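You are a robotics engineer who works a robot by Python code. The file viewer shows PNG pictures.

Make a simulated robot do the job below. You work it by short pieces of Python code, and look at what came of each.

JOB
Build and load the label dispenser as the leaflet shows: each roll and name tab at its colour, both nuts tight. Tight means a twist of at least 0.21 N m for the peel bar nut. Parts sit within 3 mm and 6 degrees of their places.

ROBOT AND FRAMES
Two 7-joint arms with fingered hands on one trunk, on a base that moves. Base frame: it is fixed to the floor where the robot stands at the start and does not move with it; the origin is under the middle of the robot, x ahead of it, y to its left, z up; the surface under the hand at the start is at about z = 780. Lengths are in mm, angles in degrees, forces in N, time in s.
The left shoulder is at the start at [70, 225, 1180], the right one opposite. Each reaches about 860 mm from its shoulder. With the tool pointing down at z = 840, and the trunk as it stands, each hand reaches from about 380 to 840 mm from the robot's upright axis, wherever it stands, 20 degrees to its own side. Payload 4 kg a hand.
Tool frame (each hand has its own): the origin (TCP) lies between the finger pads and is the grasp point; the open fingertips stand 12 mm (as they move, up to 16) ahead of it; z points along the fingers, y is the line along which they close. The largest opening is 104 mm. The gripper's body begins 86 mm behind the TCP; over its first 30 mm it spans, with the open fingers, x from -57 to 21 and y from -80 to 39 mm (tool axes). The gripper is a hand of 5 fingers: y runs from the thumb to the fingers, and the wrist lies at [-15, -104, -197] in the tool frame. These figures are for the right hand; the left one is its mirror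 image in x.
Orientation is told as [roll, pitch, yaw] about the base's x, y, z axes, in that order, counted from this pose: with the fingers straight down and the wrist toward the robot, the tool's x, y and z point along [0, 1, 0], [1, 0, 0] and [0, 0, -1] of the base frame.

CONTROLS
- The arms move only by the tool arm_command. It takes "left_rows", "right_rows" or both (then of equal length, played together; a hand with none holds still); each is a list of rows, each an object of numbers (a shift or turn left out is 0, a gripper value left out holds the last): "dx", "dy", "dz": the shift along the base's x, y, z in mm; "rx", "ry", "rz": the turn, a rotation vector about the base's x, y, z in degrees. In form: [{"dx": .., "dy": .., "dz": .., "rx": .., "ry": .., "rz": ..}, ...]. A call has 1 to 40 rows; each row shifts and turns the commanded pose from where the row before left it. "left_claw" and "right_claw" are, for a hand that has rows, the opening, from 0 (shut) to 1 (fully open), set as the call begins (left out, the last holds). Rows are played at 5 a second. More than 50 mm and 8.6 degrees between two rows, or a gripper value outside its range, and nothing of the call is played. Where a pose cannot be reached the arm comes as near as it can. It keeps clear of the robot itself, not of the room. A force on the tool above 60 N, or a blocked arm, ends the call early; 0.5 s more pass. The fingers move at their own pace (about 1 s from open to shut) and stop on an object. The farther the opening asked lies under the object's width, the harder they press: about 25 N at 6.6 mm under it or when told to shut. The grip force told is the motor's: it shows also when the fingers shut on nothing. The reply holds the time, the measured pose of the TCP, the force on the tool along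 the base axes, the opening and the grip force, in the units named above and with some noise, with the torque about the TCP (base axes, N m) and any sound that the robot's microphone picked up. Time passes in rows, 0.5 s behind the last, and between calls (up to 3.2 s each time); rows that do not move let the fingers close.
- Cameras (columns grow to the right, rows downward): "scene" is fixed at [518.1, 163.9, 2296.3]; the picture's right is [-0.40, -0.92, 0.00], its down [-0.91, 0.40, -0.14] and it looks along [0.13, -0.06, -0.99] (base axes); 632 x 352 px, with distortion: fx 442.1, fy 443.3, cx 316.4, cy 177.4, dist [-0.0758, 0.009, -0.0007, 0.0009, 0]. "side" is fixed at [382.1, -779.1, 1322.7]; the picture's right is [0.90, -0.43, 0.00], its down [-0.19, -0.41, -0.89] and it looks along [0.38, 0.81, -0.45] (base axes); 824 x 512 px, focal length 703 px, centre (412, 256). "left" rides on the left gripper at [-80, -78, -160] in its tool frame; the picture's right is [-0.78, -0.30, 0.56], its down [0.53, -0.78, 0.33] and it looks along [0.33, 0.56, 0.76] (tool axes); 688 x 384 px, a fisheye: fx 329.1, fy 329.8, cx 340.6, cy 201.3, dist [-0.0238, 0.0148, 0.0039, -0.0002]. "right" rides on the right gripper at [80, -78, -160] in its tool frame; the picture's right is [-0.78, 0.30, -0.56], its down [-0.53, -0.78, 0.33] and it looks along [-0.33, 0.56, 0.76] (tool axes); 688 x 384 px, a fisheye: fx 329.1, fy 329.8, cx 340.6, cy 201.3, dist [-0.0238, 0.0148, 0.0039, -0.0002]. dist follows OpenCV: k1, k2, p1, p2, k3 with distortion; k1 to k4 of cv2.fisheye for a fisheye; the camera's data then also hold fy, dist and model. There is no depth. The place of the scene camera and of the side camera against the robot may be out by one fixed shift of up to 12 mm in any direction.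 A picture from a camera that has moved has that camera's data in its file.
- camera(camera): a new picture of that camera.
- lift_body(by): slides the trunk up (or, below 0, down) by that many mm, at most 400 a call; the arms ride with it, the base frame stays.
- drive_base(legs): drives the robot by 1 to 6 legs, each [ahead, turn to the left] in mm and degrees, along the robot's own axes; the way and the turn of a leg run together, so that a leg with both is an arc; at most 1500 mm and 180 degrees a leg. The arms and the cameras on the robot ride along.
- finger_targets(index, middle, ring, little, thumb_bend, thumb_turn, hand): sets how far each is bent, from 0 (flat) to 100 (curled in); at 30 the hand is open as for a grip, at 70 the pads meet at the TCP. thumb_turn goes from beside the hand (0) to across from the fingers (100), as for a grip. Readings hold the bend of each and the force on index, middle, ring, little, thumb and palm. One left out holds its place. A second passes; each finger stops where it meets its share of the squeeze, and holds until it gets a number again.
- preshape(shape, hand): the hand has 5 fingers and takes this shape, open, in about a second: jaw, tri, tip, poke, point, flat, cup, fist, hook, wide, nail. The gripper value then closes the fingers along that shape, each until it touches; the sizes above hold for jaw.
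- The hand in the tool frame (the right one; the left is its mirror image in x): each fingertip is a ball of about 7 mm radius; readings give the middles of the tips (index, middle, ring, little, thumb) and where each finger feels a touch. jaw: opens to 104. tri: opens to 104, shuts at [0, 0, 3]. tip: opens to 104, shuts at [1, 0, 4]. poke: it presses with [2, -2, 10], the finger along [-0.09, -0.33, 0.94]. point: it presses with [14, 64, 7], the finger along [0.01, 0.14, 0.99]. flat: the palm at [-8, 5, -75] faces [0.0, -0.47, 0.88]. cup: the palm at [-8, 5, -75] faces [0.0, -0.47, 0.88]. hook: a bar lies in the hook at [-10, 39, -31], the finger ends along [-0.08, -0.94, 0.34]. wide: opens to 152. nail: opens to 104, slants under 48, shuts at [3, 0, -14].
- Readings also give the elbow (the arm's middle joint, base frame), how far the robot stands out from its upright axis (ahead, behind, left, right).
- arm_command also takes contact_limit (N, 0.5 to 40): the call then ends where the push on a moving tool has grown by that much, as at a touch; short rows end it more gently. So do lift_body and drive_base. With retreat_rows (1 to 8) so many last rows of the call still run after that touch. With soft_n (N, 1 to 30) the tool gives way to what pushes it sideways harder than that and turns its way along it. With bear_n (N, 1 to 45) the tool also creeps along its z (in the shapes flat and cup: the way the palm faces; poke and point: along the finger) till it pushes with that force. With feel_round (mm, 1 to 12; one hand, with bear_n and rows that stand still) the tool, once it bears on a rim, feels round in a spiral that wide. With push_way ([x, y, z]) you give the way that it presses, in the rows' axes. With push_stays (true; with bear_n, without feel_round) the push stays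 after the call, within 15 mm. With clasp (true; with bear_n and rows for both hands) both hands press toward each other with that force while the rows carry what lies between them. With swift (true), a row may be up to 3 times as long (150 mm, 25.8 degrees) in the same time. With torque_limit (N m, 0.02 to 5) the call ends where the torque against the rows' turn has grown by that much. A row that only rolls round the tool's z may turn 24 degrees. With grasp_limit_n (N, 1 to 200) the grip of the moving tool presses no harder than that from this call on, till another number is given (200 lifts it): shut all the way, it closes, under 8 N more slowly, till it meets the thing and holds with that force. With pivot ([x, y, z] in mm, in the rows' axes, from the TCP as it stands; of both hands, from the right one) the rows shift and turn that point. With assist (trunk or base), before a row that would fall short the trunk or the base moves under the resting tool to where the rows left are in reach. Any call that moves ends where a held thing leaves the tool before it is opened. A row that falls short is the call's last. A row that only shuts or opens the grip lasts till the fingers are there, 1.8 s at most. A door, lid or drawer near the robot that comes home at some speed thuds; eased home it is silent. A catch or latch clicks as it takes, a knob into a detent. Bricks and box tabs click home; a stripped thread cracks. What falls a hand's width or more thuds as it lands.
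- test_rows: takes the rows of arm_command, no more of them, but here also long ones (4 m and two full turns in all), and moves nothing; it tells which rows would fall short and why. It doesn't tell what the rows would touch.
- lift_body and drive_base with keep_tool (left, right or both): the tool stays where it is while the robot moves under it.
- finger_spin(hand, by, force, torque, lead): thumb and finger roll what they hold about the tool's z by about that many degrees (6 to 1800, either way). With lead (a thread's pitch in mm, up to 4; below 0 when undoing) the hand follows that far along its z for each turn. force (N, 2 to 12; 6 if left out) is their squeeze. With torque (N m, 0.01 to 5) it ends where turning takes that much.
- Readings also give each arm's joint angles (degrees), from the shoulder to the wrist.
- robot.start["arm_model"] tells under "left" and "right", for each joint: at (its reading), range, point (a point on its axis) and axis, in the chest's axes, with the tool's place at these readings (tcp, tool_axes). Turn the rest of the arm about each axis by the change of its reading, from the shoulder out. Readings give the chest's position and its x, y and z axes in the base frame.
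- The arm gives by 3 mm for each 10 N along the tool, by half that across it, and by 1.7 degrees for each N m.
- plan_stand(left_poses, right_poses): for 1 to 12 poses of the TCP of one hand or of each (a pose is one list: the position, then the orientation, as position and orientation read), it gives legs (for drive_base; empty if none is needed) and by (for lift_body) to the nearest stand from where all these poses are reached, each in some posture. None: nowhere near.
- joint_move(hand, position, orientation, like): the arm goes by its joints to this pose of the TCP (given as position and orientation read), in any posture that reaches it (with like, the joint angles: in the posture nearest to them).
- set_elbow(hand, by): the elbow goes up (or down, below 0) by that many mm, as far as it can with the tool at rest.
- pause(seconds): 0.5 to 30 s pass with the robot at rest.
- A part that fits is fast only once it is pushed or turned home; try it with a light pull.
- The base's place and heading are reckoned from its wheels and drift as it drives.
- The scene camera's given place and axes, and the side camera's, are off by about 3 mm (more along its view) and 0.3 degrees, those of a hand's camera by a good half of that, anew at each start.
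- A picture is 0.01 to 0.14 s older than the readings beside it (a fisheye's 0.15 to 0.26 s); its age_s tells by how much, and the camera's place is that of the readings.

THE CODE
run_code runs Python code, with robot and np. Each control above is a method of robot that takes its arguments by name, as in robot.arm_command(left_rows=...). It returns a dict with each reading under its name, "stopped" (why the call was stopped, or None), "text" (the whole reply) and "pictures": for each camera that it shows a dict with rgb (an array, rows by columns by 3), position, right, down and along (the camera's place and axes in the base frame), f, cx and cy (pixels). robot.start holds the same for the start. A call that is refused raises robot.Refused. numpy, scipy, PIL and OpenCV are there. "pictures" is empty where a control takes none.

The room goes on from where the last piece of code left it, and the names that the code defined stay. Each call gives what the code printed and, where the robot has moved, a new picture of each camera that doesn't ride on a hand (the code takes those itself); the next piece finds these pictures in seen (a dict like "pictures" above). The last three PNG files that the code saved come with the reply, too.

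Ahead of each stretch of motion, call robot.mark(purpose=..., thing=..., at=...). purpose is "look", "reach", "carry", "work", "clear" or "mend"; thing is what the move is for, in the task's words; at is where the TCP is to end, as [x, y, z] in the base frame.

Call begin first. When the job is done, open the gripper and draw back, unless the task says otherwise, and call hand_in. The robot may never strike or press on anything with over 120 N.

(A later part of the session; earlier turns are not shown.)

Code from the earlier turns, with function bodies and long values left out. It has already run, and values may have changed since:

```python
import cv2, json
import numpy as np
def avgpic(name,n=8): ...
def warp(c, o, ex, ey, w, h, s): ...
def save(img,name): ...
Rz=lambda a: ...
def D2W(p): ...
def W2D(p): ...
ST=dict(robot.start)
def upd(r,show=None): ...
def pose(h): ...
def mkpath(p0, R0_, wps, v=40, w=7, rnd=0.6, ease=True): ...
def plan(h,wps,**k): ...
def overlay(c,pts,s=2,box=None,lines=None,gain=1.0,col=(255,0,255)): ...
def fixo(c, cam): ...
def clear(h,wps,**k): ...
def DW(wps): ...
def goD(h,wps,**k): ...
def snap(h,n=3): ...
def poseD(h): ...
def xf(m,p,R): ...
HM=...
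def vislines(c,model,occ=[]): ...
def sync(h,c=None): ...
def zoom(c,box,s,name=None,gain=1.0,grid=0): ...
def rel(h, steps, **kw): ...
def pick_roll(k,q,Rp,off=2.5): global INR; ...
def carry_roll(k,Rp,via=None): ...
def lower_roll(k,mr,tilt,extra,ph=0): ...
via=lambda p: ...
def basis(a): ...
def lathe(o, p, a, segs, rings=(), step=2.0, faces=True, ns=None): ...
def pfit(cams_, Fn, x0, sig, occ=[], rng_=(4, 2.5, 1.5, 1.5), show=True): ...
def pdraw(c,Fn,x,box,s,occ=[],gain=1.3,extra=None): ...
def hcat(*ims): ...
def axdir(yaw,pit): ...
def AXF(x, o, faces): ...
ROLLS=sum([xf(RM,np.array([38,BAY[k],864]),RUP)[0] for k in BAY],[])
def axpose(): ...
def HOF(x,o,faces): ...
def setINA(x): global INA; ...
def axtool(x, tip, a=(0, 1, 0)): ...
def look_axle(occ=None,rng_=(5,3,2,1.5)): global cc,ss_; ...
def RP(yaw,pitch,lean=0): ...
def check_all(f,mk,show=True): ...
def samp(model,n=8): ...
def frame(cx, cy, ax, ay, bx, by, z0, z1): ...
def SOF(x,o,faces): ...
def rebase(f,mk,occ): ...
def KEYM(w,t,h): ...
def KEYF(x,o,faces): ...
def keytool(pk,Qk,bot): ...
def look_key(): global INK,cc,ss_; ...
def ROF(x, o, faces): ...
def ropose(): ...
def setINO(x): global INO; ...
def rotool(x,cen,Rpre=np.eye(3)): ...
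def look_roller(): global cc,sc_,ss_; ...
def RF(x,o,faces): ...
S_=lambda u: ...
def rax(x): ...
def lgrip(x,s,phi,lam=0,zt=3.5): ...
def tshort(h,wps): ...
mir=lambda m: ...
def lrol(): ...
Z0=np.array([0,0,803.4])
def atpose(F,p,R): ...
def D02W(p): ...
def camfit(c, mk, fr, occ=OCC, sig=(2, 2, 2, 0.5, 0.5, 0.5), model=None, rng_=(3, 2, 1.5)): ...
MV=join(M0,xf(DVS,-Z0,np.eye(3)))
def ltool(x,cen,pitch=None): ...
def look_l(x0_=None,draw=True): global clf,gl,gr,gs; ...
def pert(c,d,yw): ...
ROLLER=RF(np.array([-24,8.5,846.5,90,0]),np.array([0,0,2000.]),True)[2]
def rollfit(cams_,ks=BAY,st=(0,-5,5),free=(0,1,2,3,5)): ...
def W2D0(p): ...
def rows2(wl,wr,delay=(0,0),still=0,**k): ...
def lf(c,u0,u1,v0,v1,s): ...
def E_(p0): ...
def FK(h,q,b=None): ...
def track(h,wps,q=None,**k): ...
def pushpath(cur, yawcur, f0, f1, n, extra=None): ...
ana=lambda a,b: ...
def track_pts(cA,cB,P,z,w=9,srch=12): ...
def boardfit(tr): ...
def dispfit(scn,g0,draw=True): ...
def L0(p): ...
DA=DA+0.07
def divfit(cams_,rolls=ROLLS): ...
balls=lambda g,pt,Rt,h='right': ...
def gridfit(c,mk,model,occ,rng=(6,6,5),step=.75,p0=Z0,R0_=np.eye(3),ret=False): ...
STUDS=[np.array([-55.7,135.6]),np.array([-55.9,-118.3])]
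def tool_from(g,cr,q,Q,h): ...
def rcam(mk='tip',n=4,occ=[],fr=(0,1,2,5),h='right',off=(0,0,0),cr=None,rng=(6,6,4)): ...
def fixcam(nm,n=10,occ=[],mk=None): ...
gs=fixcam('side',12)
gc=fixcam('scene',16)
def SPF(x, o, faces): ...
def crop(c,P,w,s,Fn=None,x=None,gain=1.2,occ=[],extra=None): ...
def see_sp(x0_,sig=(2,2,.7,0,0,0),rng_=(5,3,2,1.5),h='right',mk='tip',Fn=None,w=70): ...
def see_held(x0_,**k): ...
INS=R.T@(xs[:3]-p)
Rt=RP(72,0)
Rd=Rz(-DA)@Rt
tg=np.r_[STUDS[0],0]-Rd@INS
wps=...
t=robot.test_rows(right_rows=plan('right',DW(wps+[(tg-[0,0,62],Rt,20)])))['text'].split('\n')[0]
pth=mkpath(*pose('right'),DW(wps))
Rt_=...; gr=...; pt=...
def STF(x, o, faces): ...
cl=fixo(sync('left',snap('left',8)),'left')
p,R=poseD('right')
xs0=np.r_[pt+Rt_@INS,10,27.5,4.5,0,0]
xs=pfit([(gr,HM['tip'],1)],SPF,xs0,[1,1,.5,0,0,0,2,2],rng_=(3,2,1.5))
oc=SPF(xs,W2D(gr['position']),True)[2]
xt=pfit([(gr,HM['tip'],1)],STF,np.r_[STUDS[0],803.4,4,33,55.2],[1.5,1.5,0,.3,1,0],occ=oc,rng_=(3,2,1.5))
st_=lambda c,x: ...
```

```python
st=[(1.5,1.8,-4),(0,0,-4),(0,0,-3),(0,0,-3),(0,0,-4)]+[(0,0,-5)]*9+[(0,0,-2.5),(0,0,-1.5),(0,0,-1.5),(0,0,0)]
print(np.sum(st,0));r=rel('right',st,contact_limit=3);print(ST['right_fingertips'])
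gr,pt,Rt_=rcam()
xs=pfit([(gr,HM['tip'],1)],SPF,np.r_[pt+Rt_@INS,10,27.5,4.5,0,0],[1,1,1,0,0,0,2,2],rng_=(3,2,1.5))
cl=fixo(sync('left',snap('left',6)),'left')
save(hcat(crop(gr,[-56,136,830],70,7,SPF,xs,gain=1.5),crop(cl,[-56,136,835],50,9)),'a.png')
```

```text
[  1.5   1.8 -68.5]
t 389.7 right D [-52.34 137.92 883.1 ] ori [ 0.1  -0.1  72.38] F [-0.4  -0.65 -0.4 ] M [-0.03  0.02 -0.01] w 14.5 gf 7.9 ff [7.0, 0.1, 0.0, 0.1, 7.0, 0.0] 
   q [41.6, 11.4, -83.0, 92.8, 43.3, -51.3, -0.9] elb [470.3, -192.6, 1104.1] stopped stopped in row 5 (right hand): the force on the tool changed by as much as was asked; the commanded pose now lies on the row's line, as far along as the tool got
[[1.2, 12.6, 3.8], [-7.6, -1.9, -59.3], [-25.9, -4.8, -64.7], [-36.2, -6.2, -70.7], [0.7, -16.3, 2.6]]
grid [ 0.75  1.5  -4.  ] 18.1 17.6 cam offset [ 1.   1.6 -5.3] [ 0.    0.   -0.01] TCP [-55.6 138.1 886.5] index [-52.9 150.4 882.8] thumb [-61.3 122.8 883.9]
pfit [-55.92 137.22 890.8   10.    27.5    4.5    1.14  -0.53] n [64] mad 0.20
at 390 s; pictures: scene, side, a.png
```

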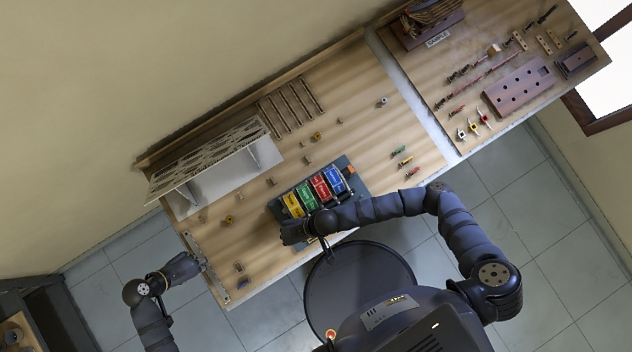

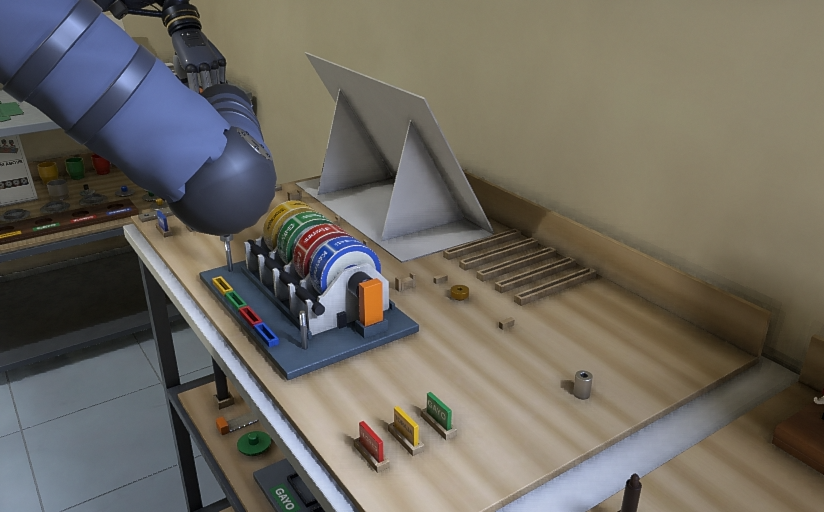

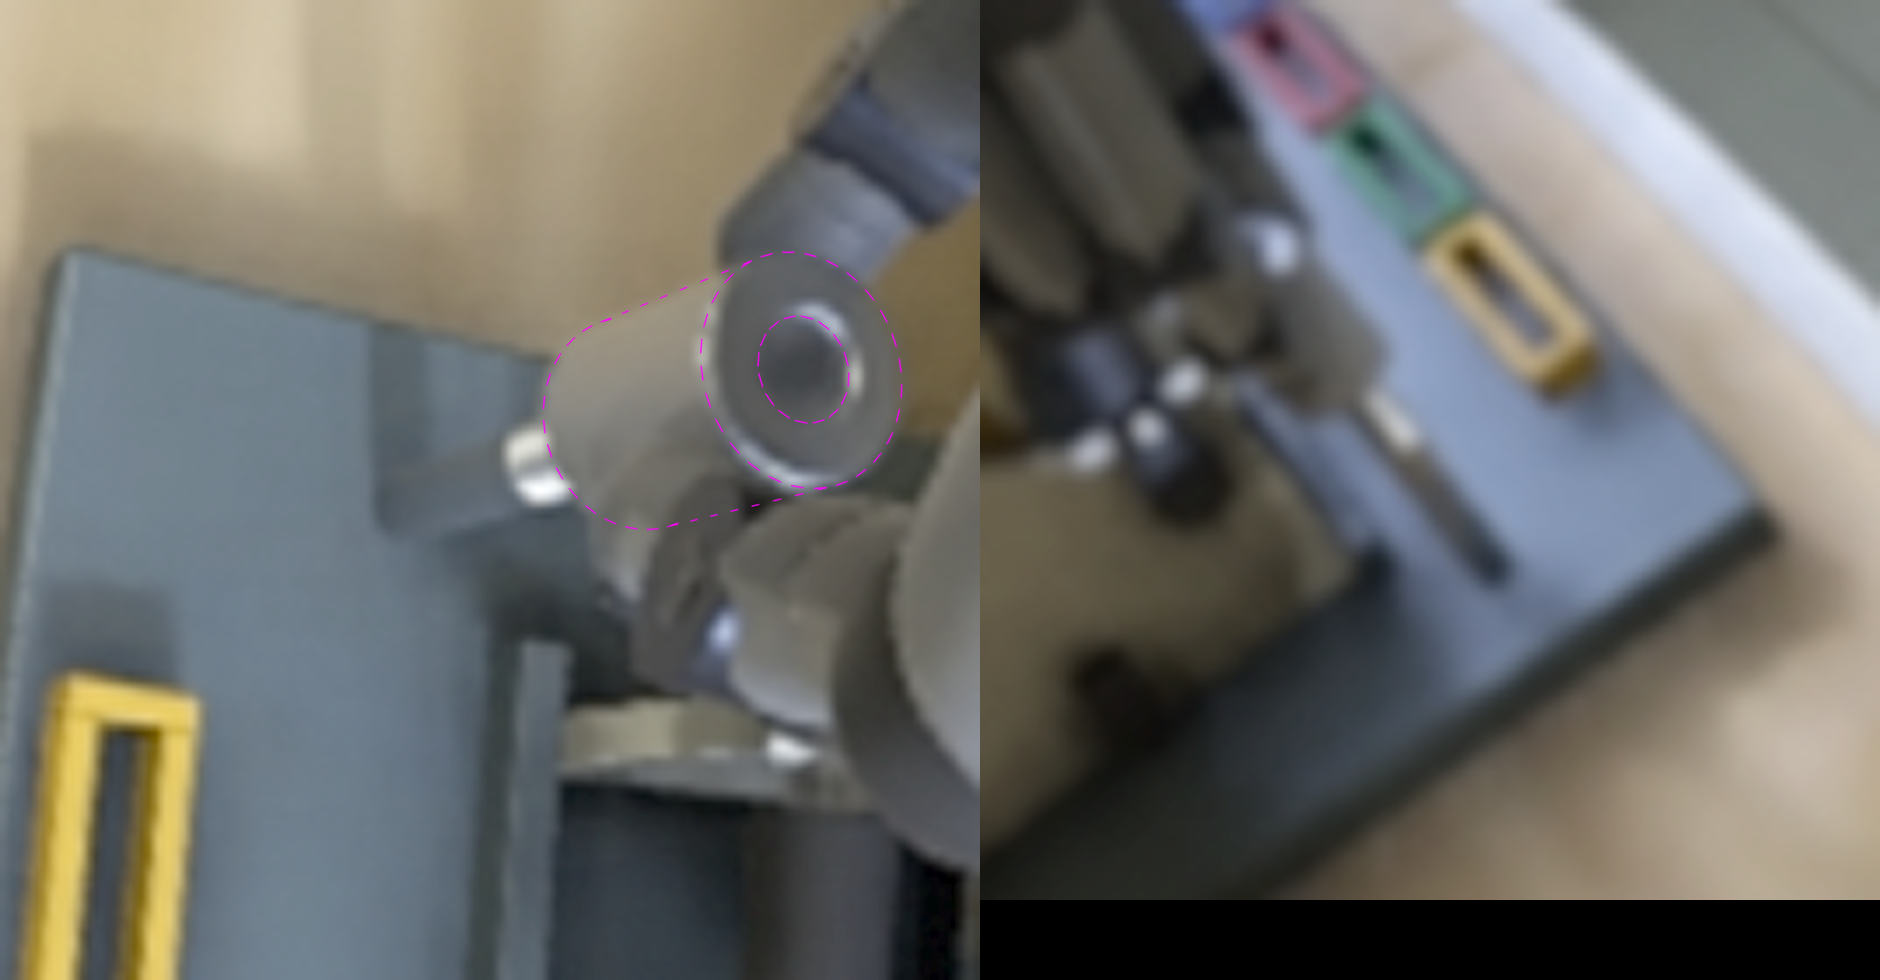

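```python
cr=fixo(sync('right',snap('right',8)),'right');cl=fixo(sync('left',snap('left',16)),'left');sdx=dict(gs);sdx['rgb']=avgpic('side',16)['rgb']
p,R=poseD('right');print(p)
def vstrip(c,P,w,z0,z1,s,gain=1.3):
    # picture of the upright plane through P that faces the camera; returns image and the plane's horizontal axis
    o=W2D(c['position']);v=np.r_[P[0]-o[0],P[1]-o[1],0];v/=np.linalg.norm(v);e=np.array([v[1],-v[0],0])
    img=warp(c,D2W(np.r_[P[:2],z1]-e*w),Rz(DA)@e,[0,0,-1],2*w,z1-z0,s);img=np.clip(255*(img/255.)**(1/gain),0,255).astype(np.uint8).copy()
    for k in range(-w,w+1,2): cv2.line(img,(int((k+w)*s),0),(int((k+w)*s),14 if k%10==0 else 6),(255,0,0),1);cv2.line(img,(int((k+w)*s),img.shape[0]),(int((k+w)*s),img.shape[0]-(14 if k%10==0 else 6)),(255,0,0),1)
    for z in range(int(np.ceil(z0/10)*10),int(z1),10): cv2.putText(img,str(z),(0,int((z1-z)*s)),0,.4,(255,0,0),1)
    return img,e
P0=np.array([-55.7,135.6,0]);ims=[vstrip(c,P0,22,775,905,12) for c in(cr,cl,sdx)];print([e.round(2) for _,e in ims])
save(hcat(*[i for i,_ in ims]),'a.png')
```

```text
[-54.57 139.68 881.19]
[array([ 0.44, -0.9 ,  0.  ]), array([-1.  , -0.01,  0.  ]), array([ 0.95, -0.3 ,  0.  ])]
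at 390 s; pictures: a.png
```

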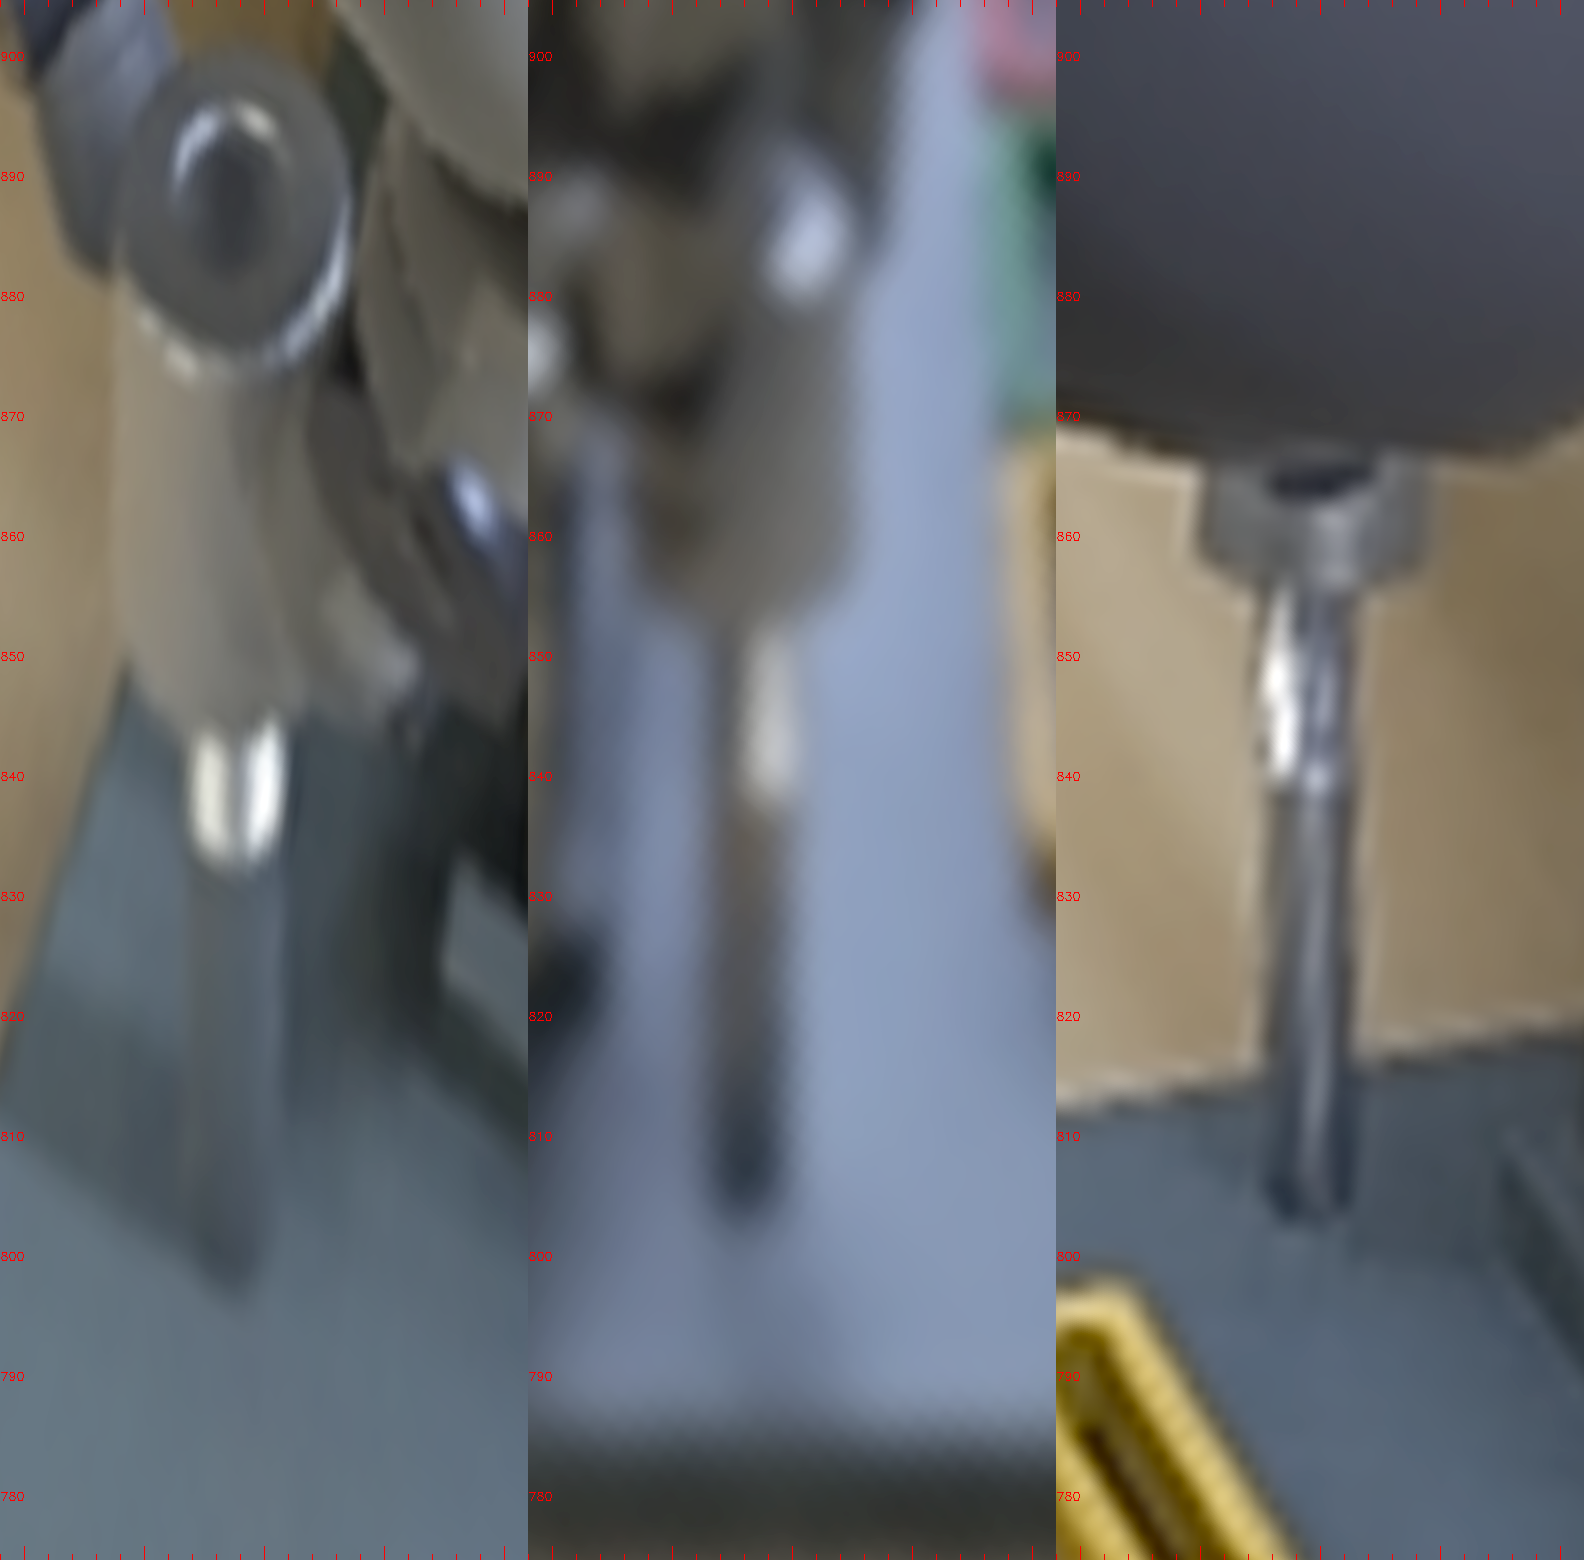

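```python
z0=poseD('right')[0][2]
r=rel('right',[(-.3,-.5,0),(-.3,-.5,0),(0,0,0),(-.15,-.3,0),(0,0,0),(0,0,0)],bear_n=1.5);print(ST['right_fingertips'])
def strips(P0,cams_,w=22,z0=775,z1=905,s=12):
    ims=[vstrip(c,P0,w,z0,z1,s) for c in cams_];print([e.round(2) for _,e in ims]);save(hcat(*[i for i,_ in ims]),'a.png')
def cams3(n=(6,10,10)):
    cr=fixo(sync('right',snap('right',n[0])),'right');cl=fixo(sync('left',snap('left',n[1])),'left');sdx=dict(gs);sdx['rgb']=avgpic('side',n[2])['rgb'];return cr,cl,sdx
C3=cams3();print(poseD('right')[0],z0);strips(P0,C3,z0=800,z1=900)
```

```text
t 391.2 right D [-53.24 137.24 879.6 ] ori [ 0.2  -0.1  72.28] F [-0.04  0.41 -0.3 ] M [-0.   -0.02 -0.01] w 14.4 gf 7.7 ff [7.0, 0.0, 0.1, 0.0, 6.9, 0.1] 
   q [41.3, 11.5, -83.2, 92.5, 43.2, -50.8, -1.2] elb [467.3, -188.9, 1102.1] stopped None
[[1.2, 12.6, 3.8], [-7.6, -1.9, -59.3], [-25.9, -4.8, -64.7], [-36.2, -6.2, -70.7], [0.0, -15.8, 3.0]]
[-54.58 136.85 878.51] 881.193410826249
[array([ 0.46, -0.89,  0.  ]), array([-1.  , -0.01,  0.  ]), array([ 0.95, -0.3 ,  0.  ])]
at 391 s; pictures: scene, side, a.png
```

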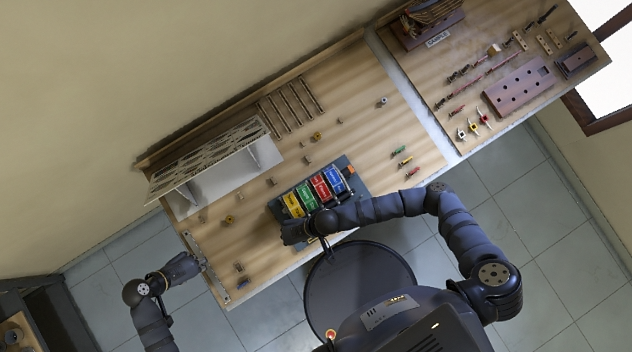

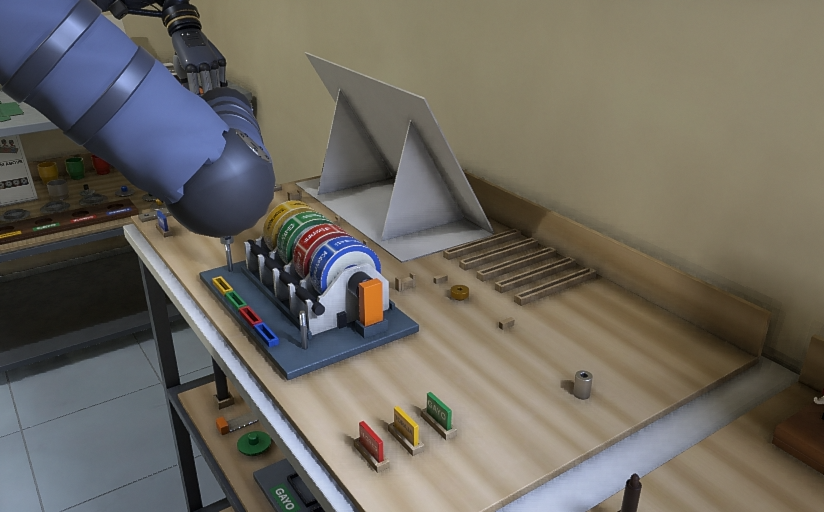

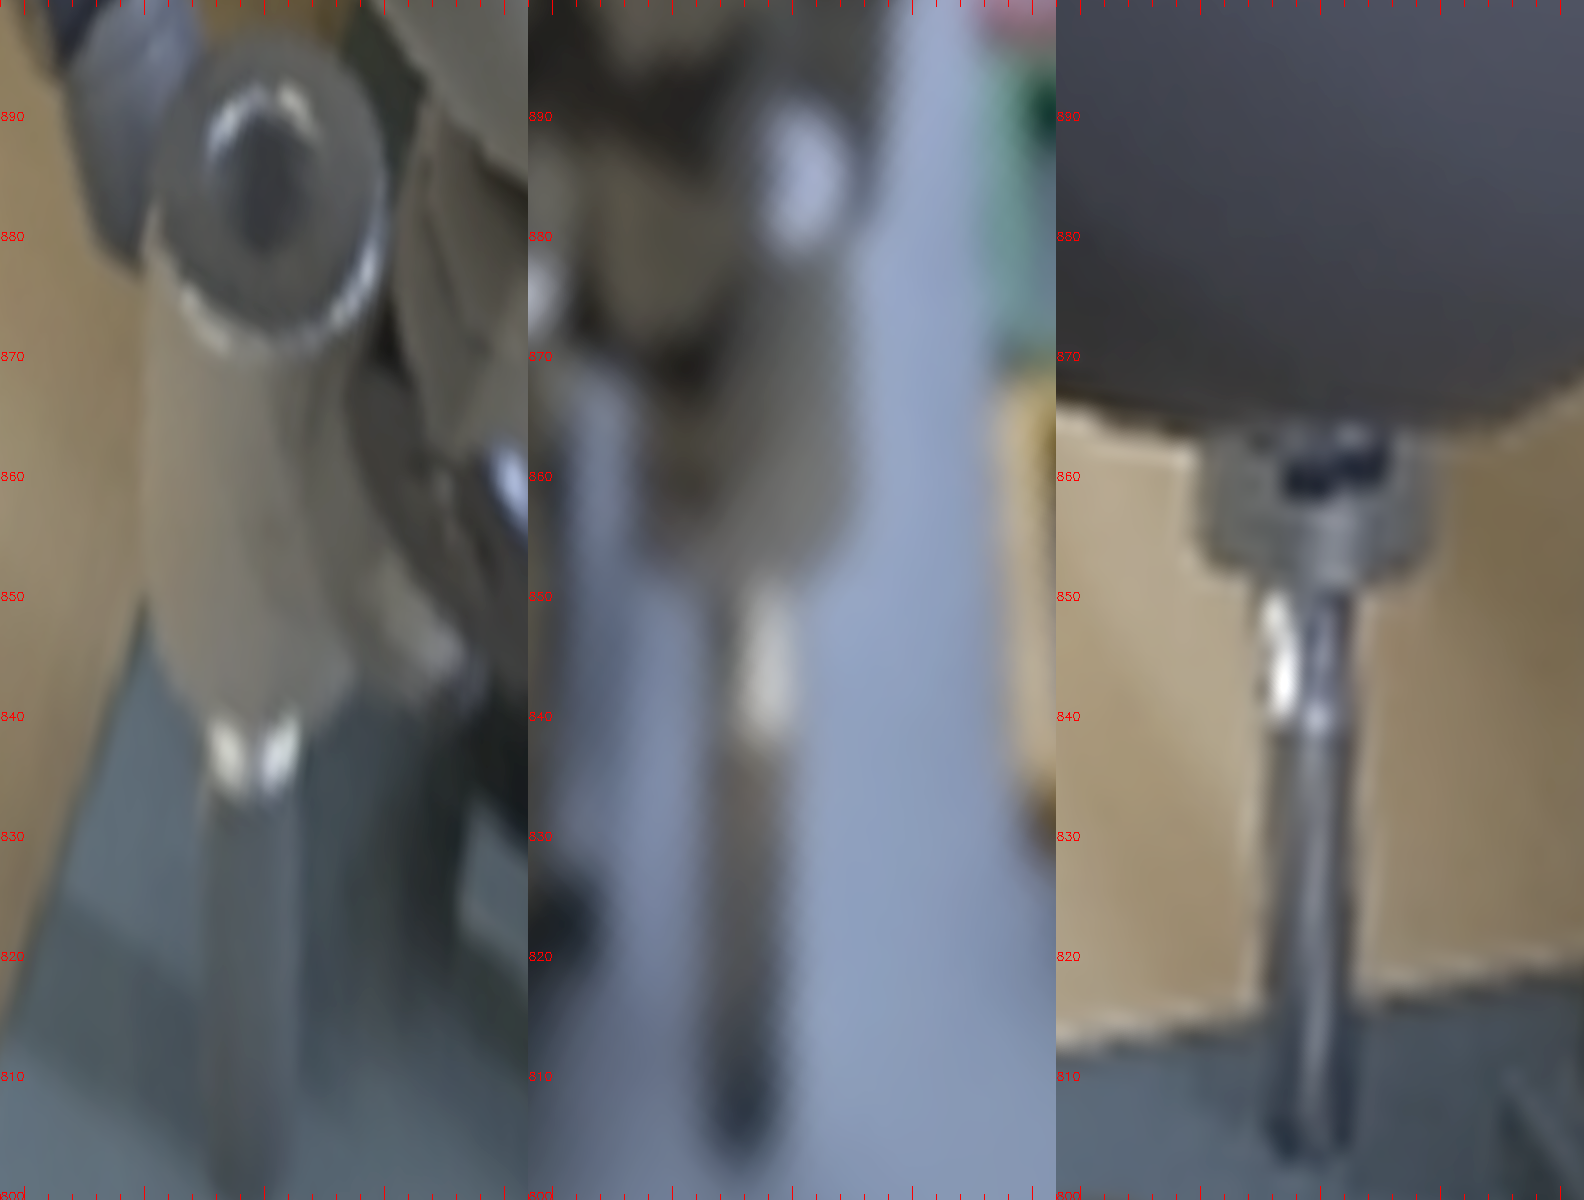

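```python
st=[(0,0,-4)]+[(0,0,-5)]*8+[(0,0,-3),(0,0,-2),(0,0,-1.5),(0,0,-1.5),(0,0,-1)]
r=rel('right',st,contact_limit=4);print(ST['right_fingertips'])
C3=cams3();print(poseD('right')[0]);strips(P0,C3,z0=785,z1=885)
```

```text
t 392.7 right D [-53.52 136.07 863.7 ] ori [ 0.1  -0.1  72.38] F [ 0.03  1.61 -0.3 ] M [ 0.05  0.02 -0.04] w 14.8 gf 7.9 ff [7.4, 0.0, 0.0, 0.1, 6.6, 0.0] 
   q [40.3, 11.2, -83.6, 90.2, 43.0, -48.8, -2.4] elb [463.7, -184.6, 1100.0] stopped stopped in row 5 (right hand): the force on the tool changed by as much as was asked; the commanded pose now lies on the row's line, as far along as the tool got
[[1.2, 12.6, 3.8], [-7.6, -1.9, -59.3], [-25.9, -4.8, -64.7], [-36.2, -6.2, -70.7], [0.0, -15.8, 3.0]]
[-53.89 137.02 861.32]
[array([ 0.46, -0.89,  0.  ]), array([-1.  , -0.01,  0.  ]), array([ 0.95, -0.3 ,  0.  ])]
at 393 s; pictures: scene, side, a.png
```

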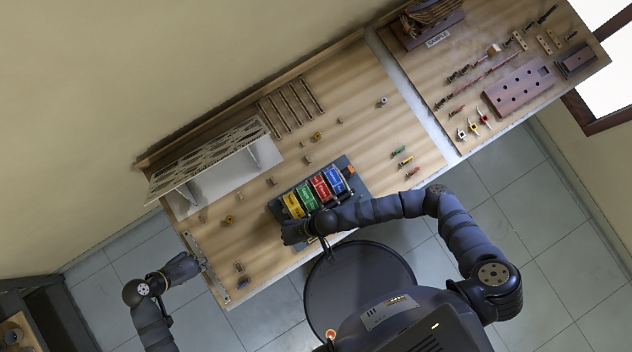

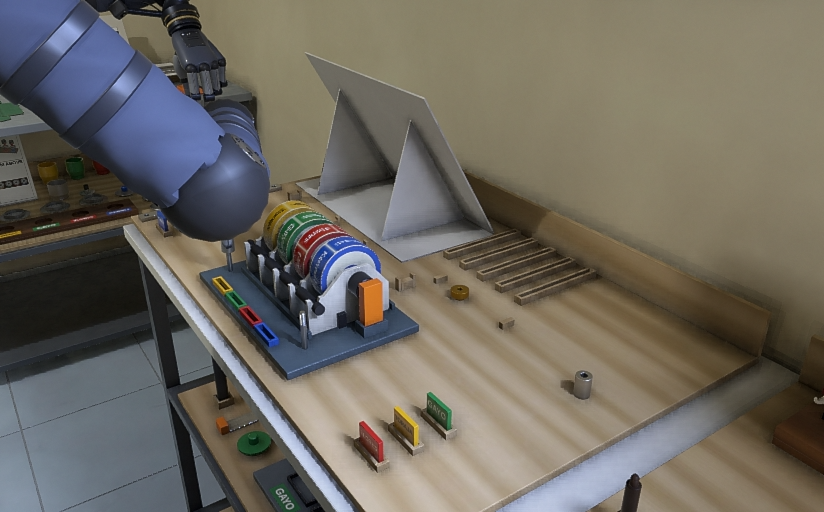

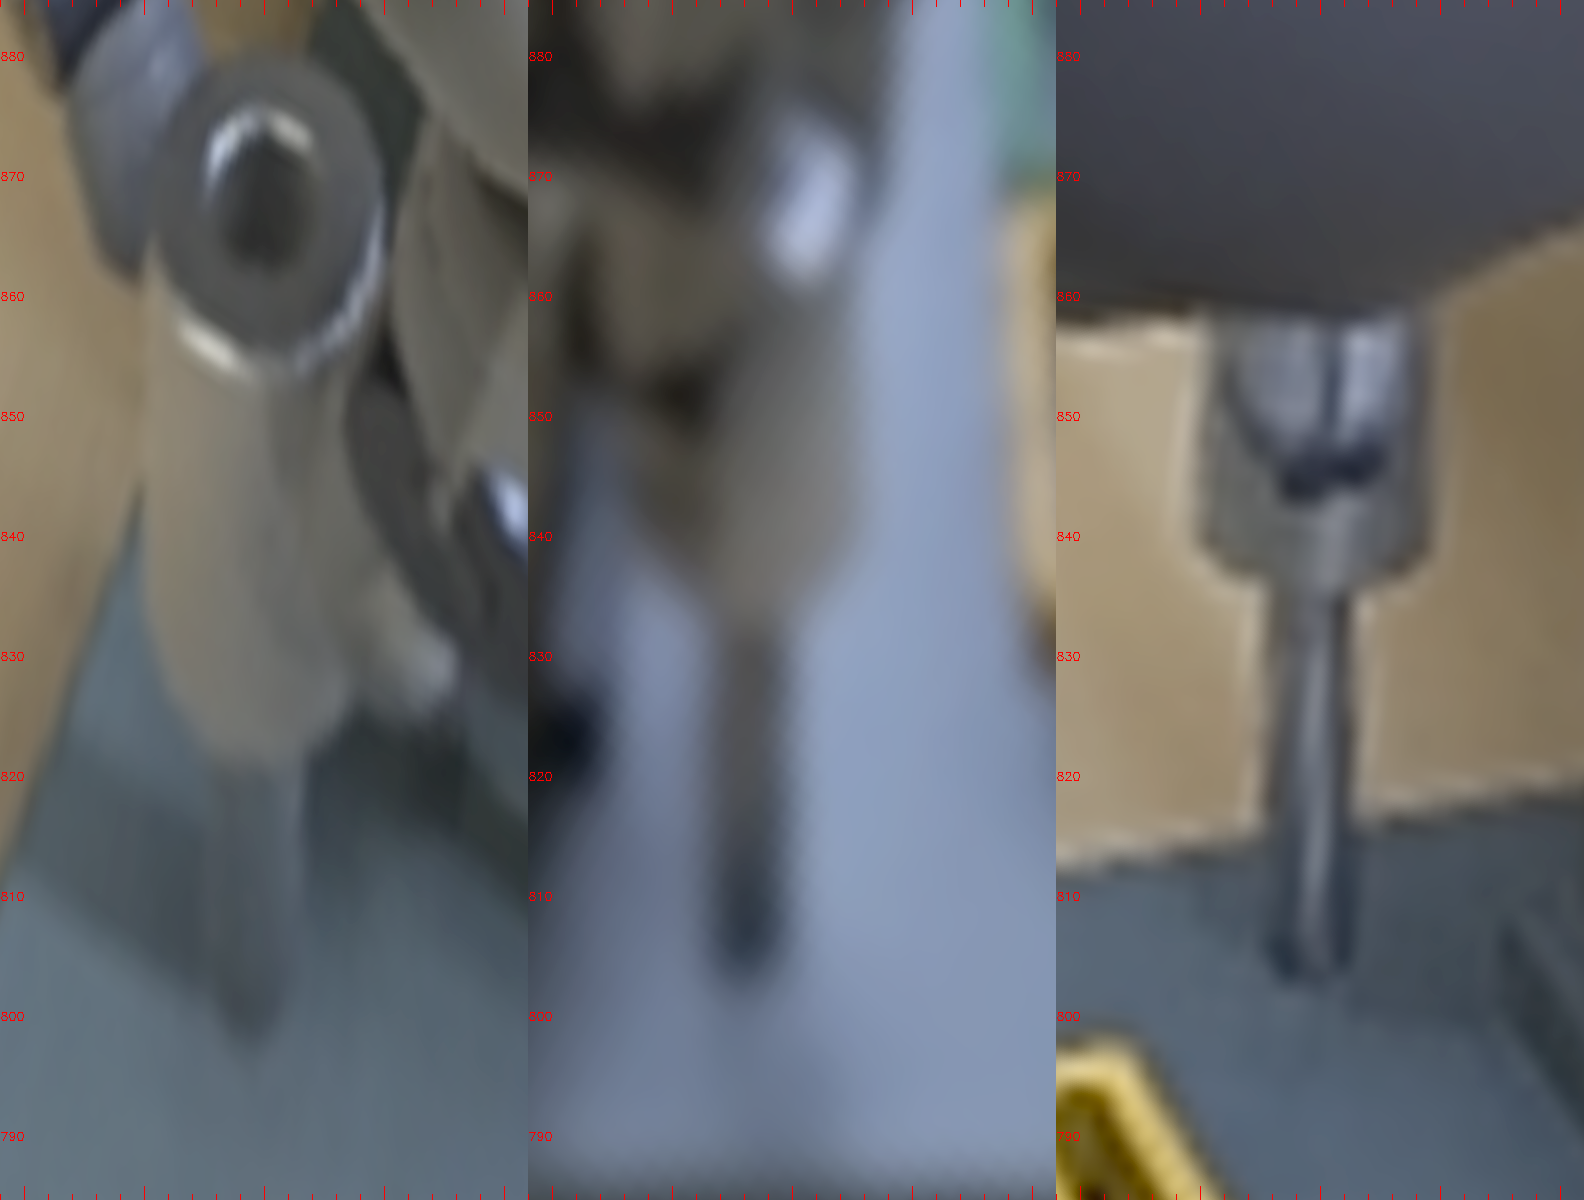

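```python
st=[(-.2,.7,0),(0,0,-1.5),(0,0,-3)]+[(0,0,-5)]*5+[(0,0,-2.5),(0,0,-1.5),(0,0,-1.5),(0,0,-1)]
r=rel('right',st,contact_limit=4);print(ST['right_fingertips'])
C3=cams3();print(poseD('right')[0]);strips(P0,C3,z0=785,z1=885)
```

```text
t 395.4 right D [-52.51 136.02 830.3 ] ori [ 0.1  -0.1  72.38] F [-0.37  0.26  0.  ] M [ 0.    0.   -0.01] w 15.0 gf 8.5 ff [7.0, 0.1, 0.0, 0.1, 6.9, 0.1] 
   q [38.2, 9.9, -84.7, 84.3, 42.9, -44.2, -5.4] elb [456.2, -183.8, 1089.5] stopped None
[[1.2, 12.6, 3.8], [-7.6, -1.9, -59.3], [-25.9, -4.8, -64.7], [-36.2, -6.2, -70.7], [1.1, -16.2, 2.7]]
[-53.55 137.3  829.82]
[array([ 0.46, -0.89,  0.  ]), array([-1.  , -0.01,  0.  ]), array([ 0.95, -0.3 ,  0.  ])]
at 395 s; pictures: scene, side, a.png
```

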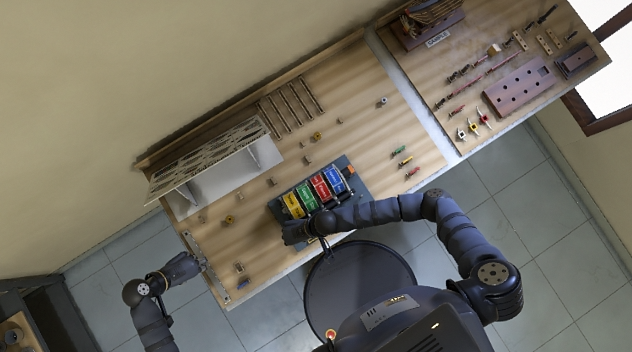

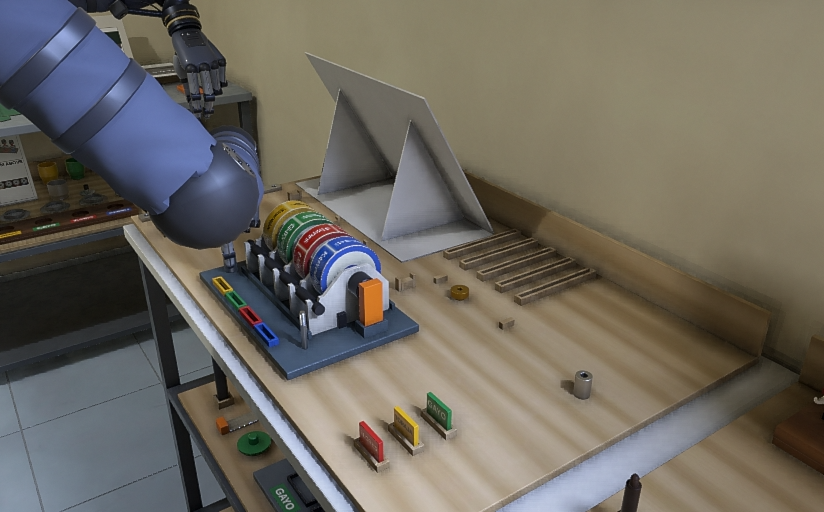

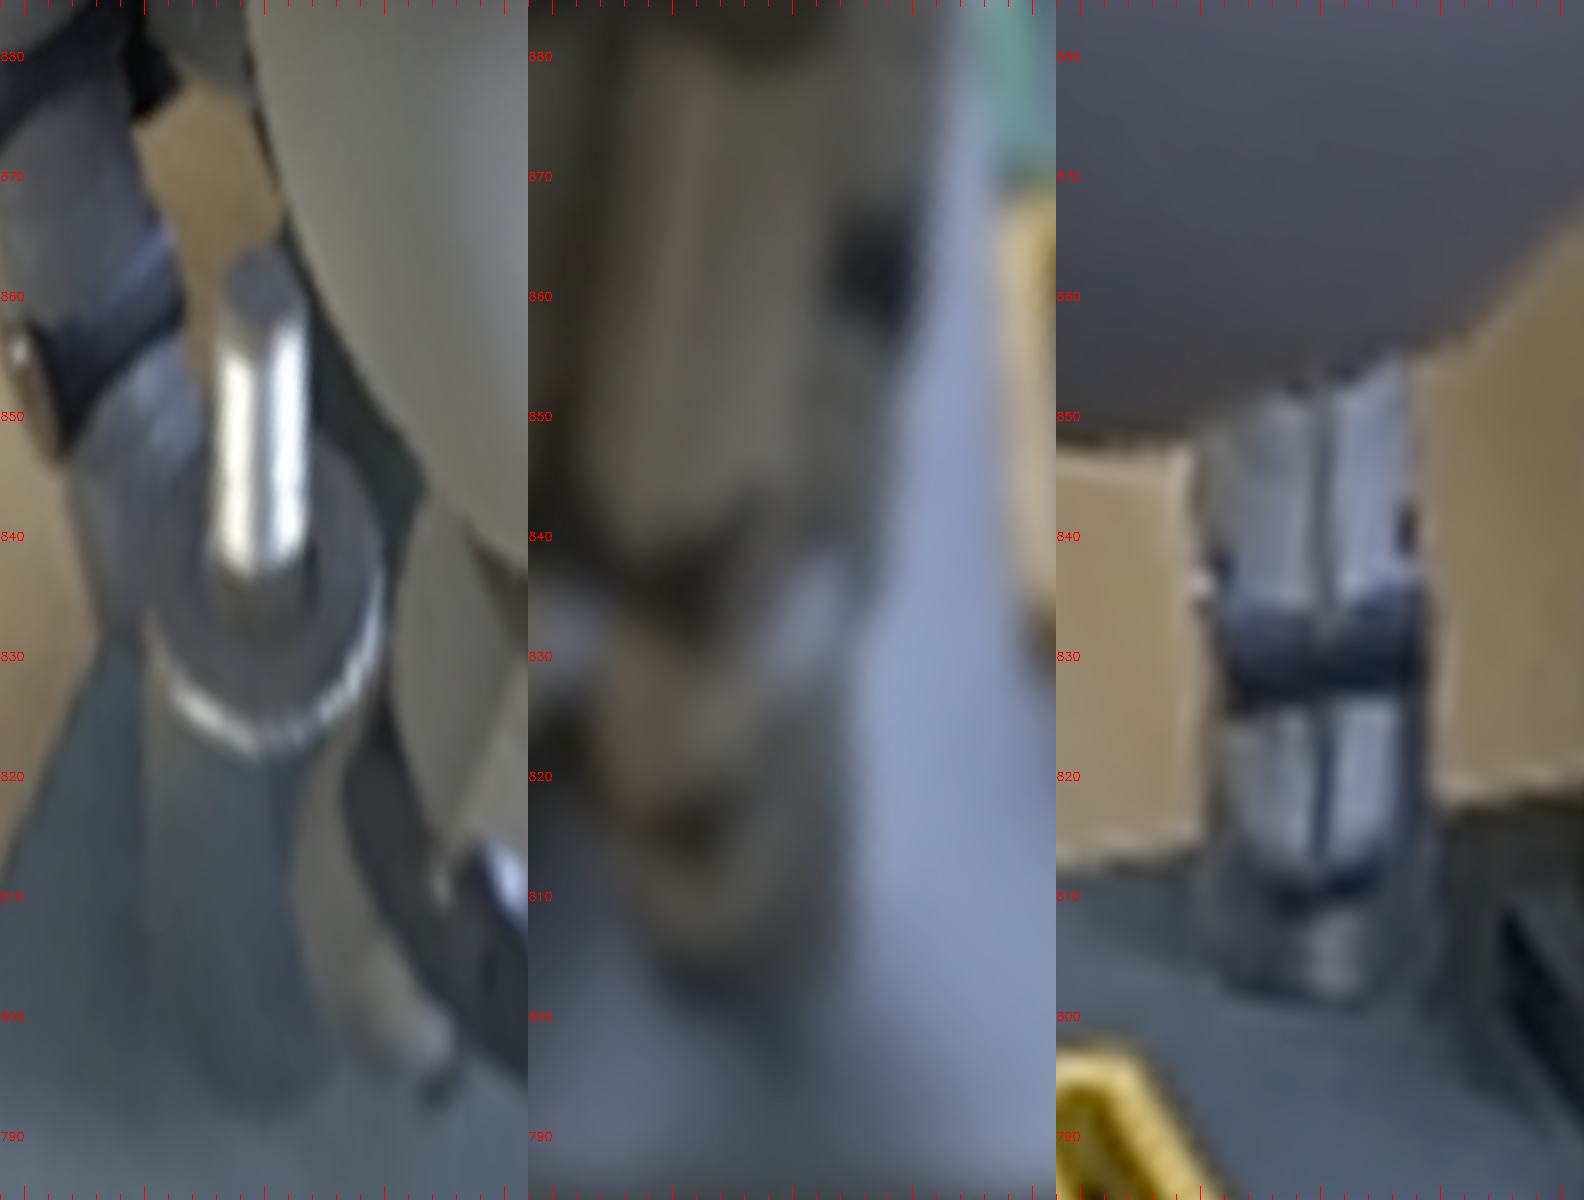

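```python
x=pfit([(gs,None,1),(gc,None,.5)],SPF,np.r_[190.5,-373,818.5,10,28,4.3],[2,2,.7,0,0,0],rng_=(3,2,1.5));s2=x[:3]+[-4,-1,0]
p,R=poseD('right');Rn=RP(-18,0)
wps=[(p+[0,0,38],None,16),([-52,125,905],RP(68,0),30),([-15,70,950],RP(55,0),40),([110,-170,950],RP(10,0),45),(np.r_[s2[:2]+[-6,14],890],Rn,42),(np.r_[s2[:2],853],Rn,18)]
rows=[{},{}]+plan('right',DW(wps),v=45,w=8)+[{}]*2;t=robot.test_rows(right_rows=rows+[{'dz':-38}])['text'].split('\n')[0];print(len(rows),t)
if t.startswith('every'):
    robot.mark(purpose='clear',thing='spacer',at=[float(v) for v in D2W(wps[1][0])])
    upd(robot.arm_command(right_rows=rows[:2],right_claw=0.36))
    robot.mark(purpose='reach',thing='spacer',at=[float(v) for v in D2W(np.r_[s2[:2],815])])
    upd(robot.arm_command(right_rows=rows[2:]),'right')
    xs=see_sp(np.r_[s2,10,27.5,4.5],sig=(3,3,.5,0,0,0),rng_=(7,5,3,2,1.5),w=80)
    save(crop(dict(gs,rgb=avgpic('side',6)['rgb']),[-56,136,830],40,10),'b.png')
```

```text
pfit [ 189.27 -373.36  816.74   10.     28.      4.3 ] n [77, 47] mad 0.15
25 every row is in reach
t 401.8 right D [ 187.35 -372.77  853.4 ] ori [ -0.3    0.   -18.02] F [-0.4   0.06 -0.3 ] M [0.01 0.02 0.  ] w 36.9 gf 0.1 ff [0.0, 0.0, 0.0, 0.0, 0.0, 0.1] 
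   q [42.1, 32.2, -50.4, 54.7, 31.2, -42.4, 35.6] elb [454.1, -308.6, 1143.1] stopped None
pfit [ 183.58 -375.34  816.68   10.     27.5     4.5 ] n [72] mad 0.31
in tool frame [-2.1 -1.7 34.4] tips [-0.6, 24.4, 3.9] [-0.1, -27.3, 2.8]
at 402 s; pictures: scene, side, a.png, b.png
```

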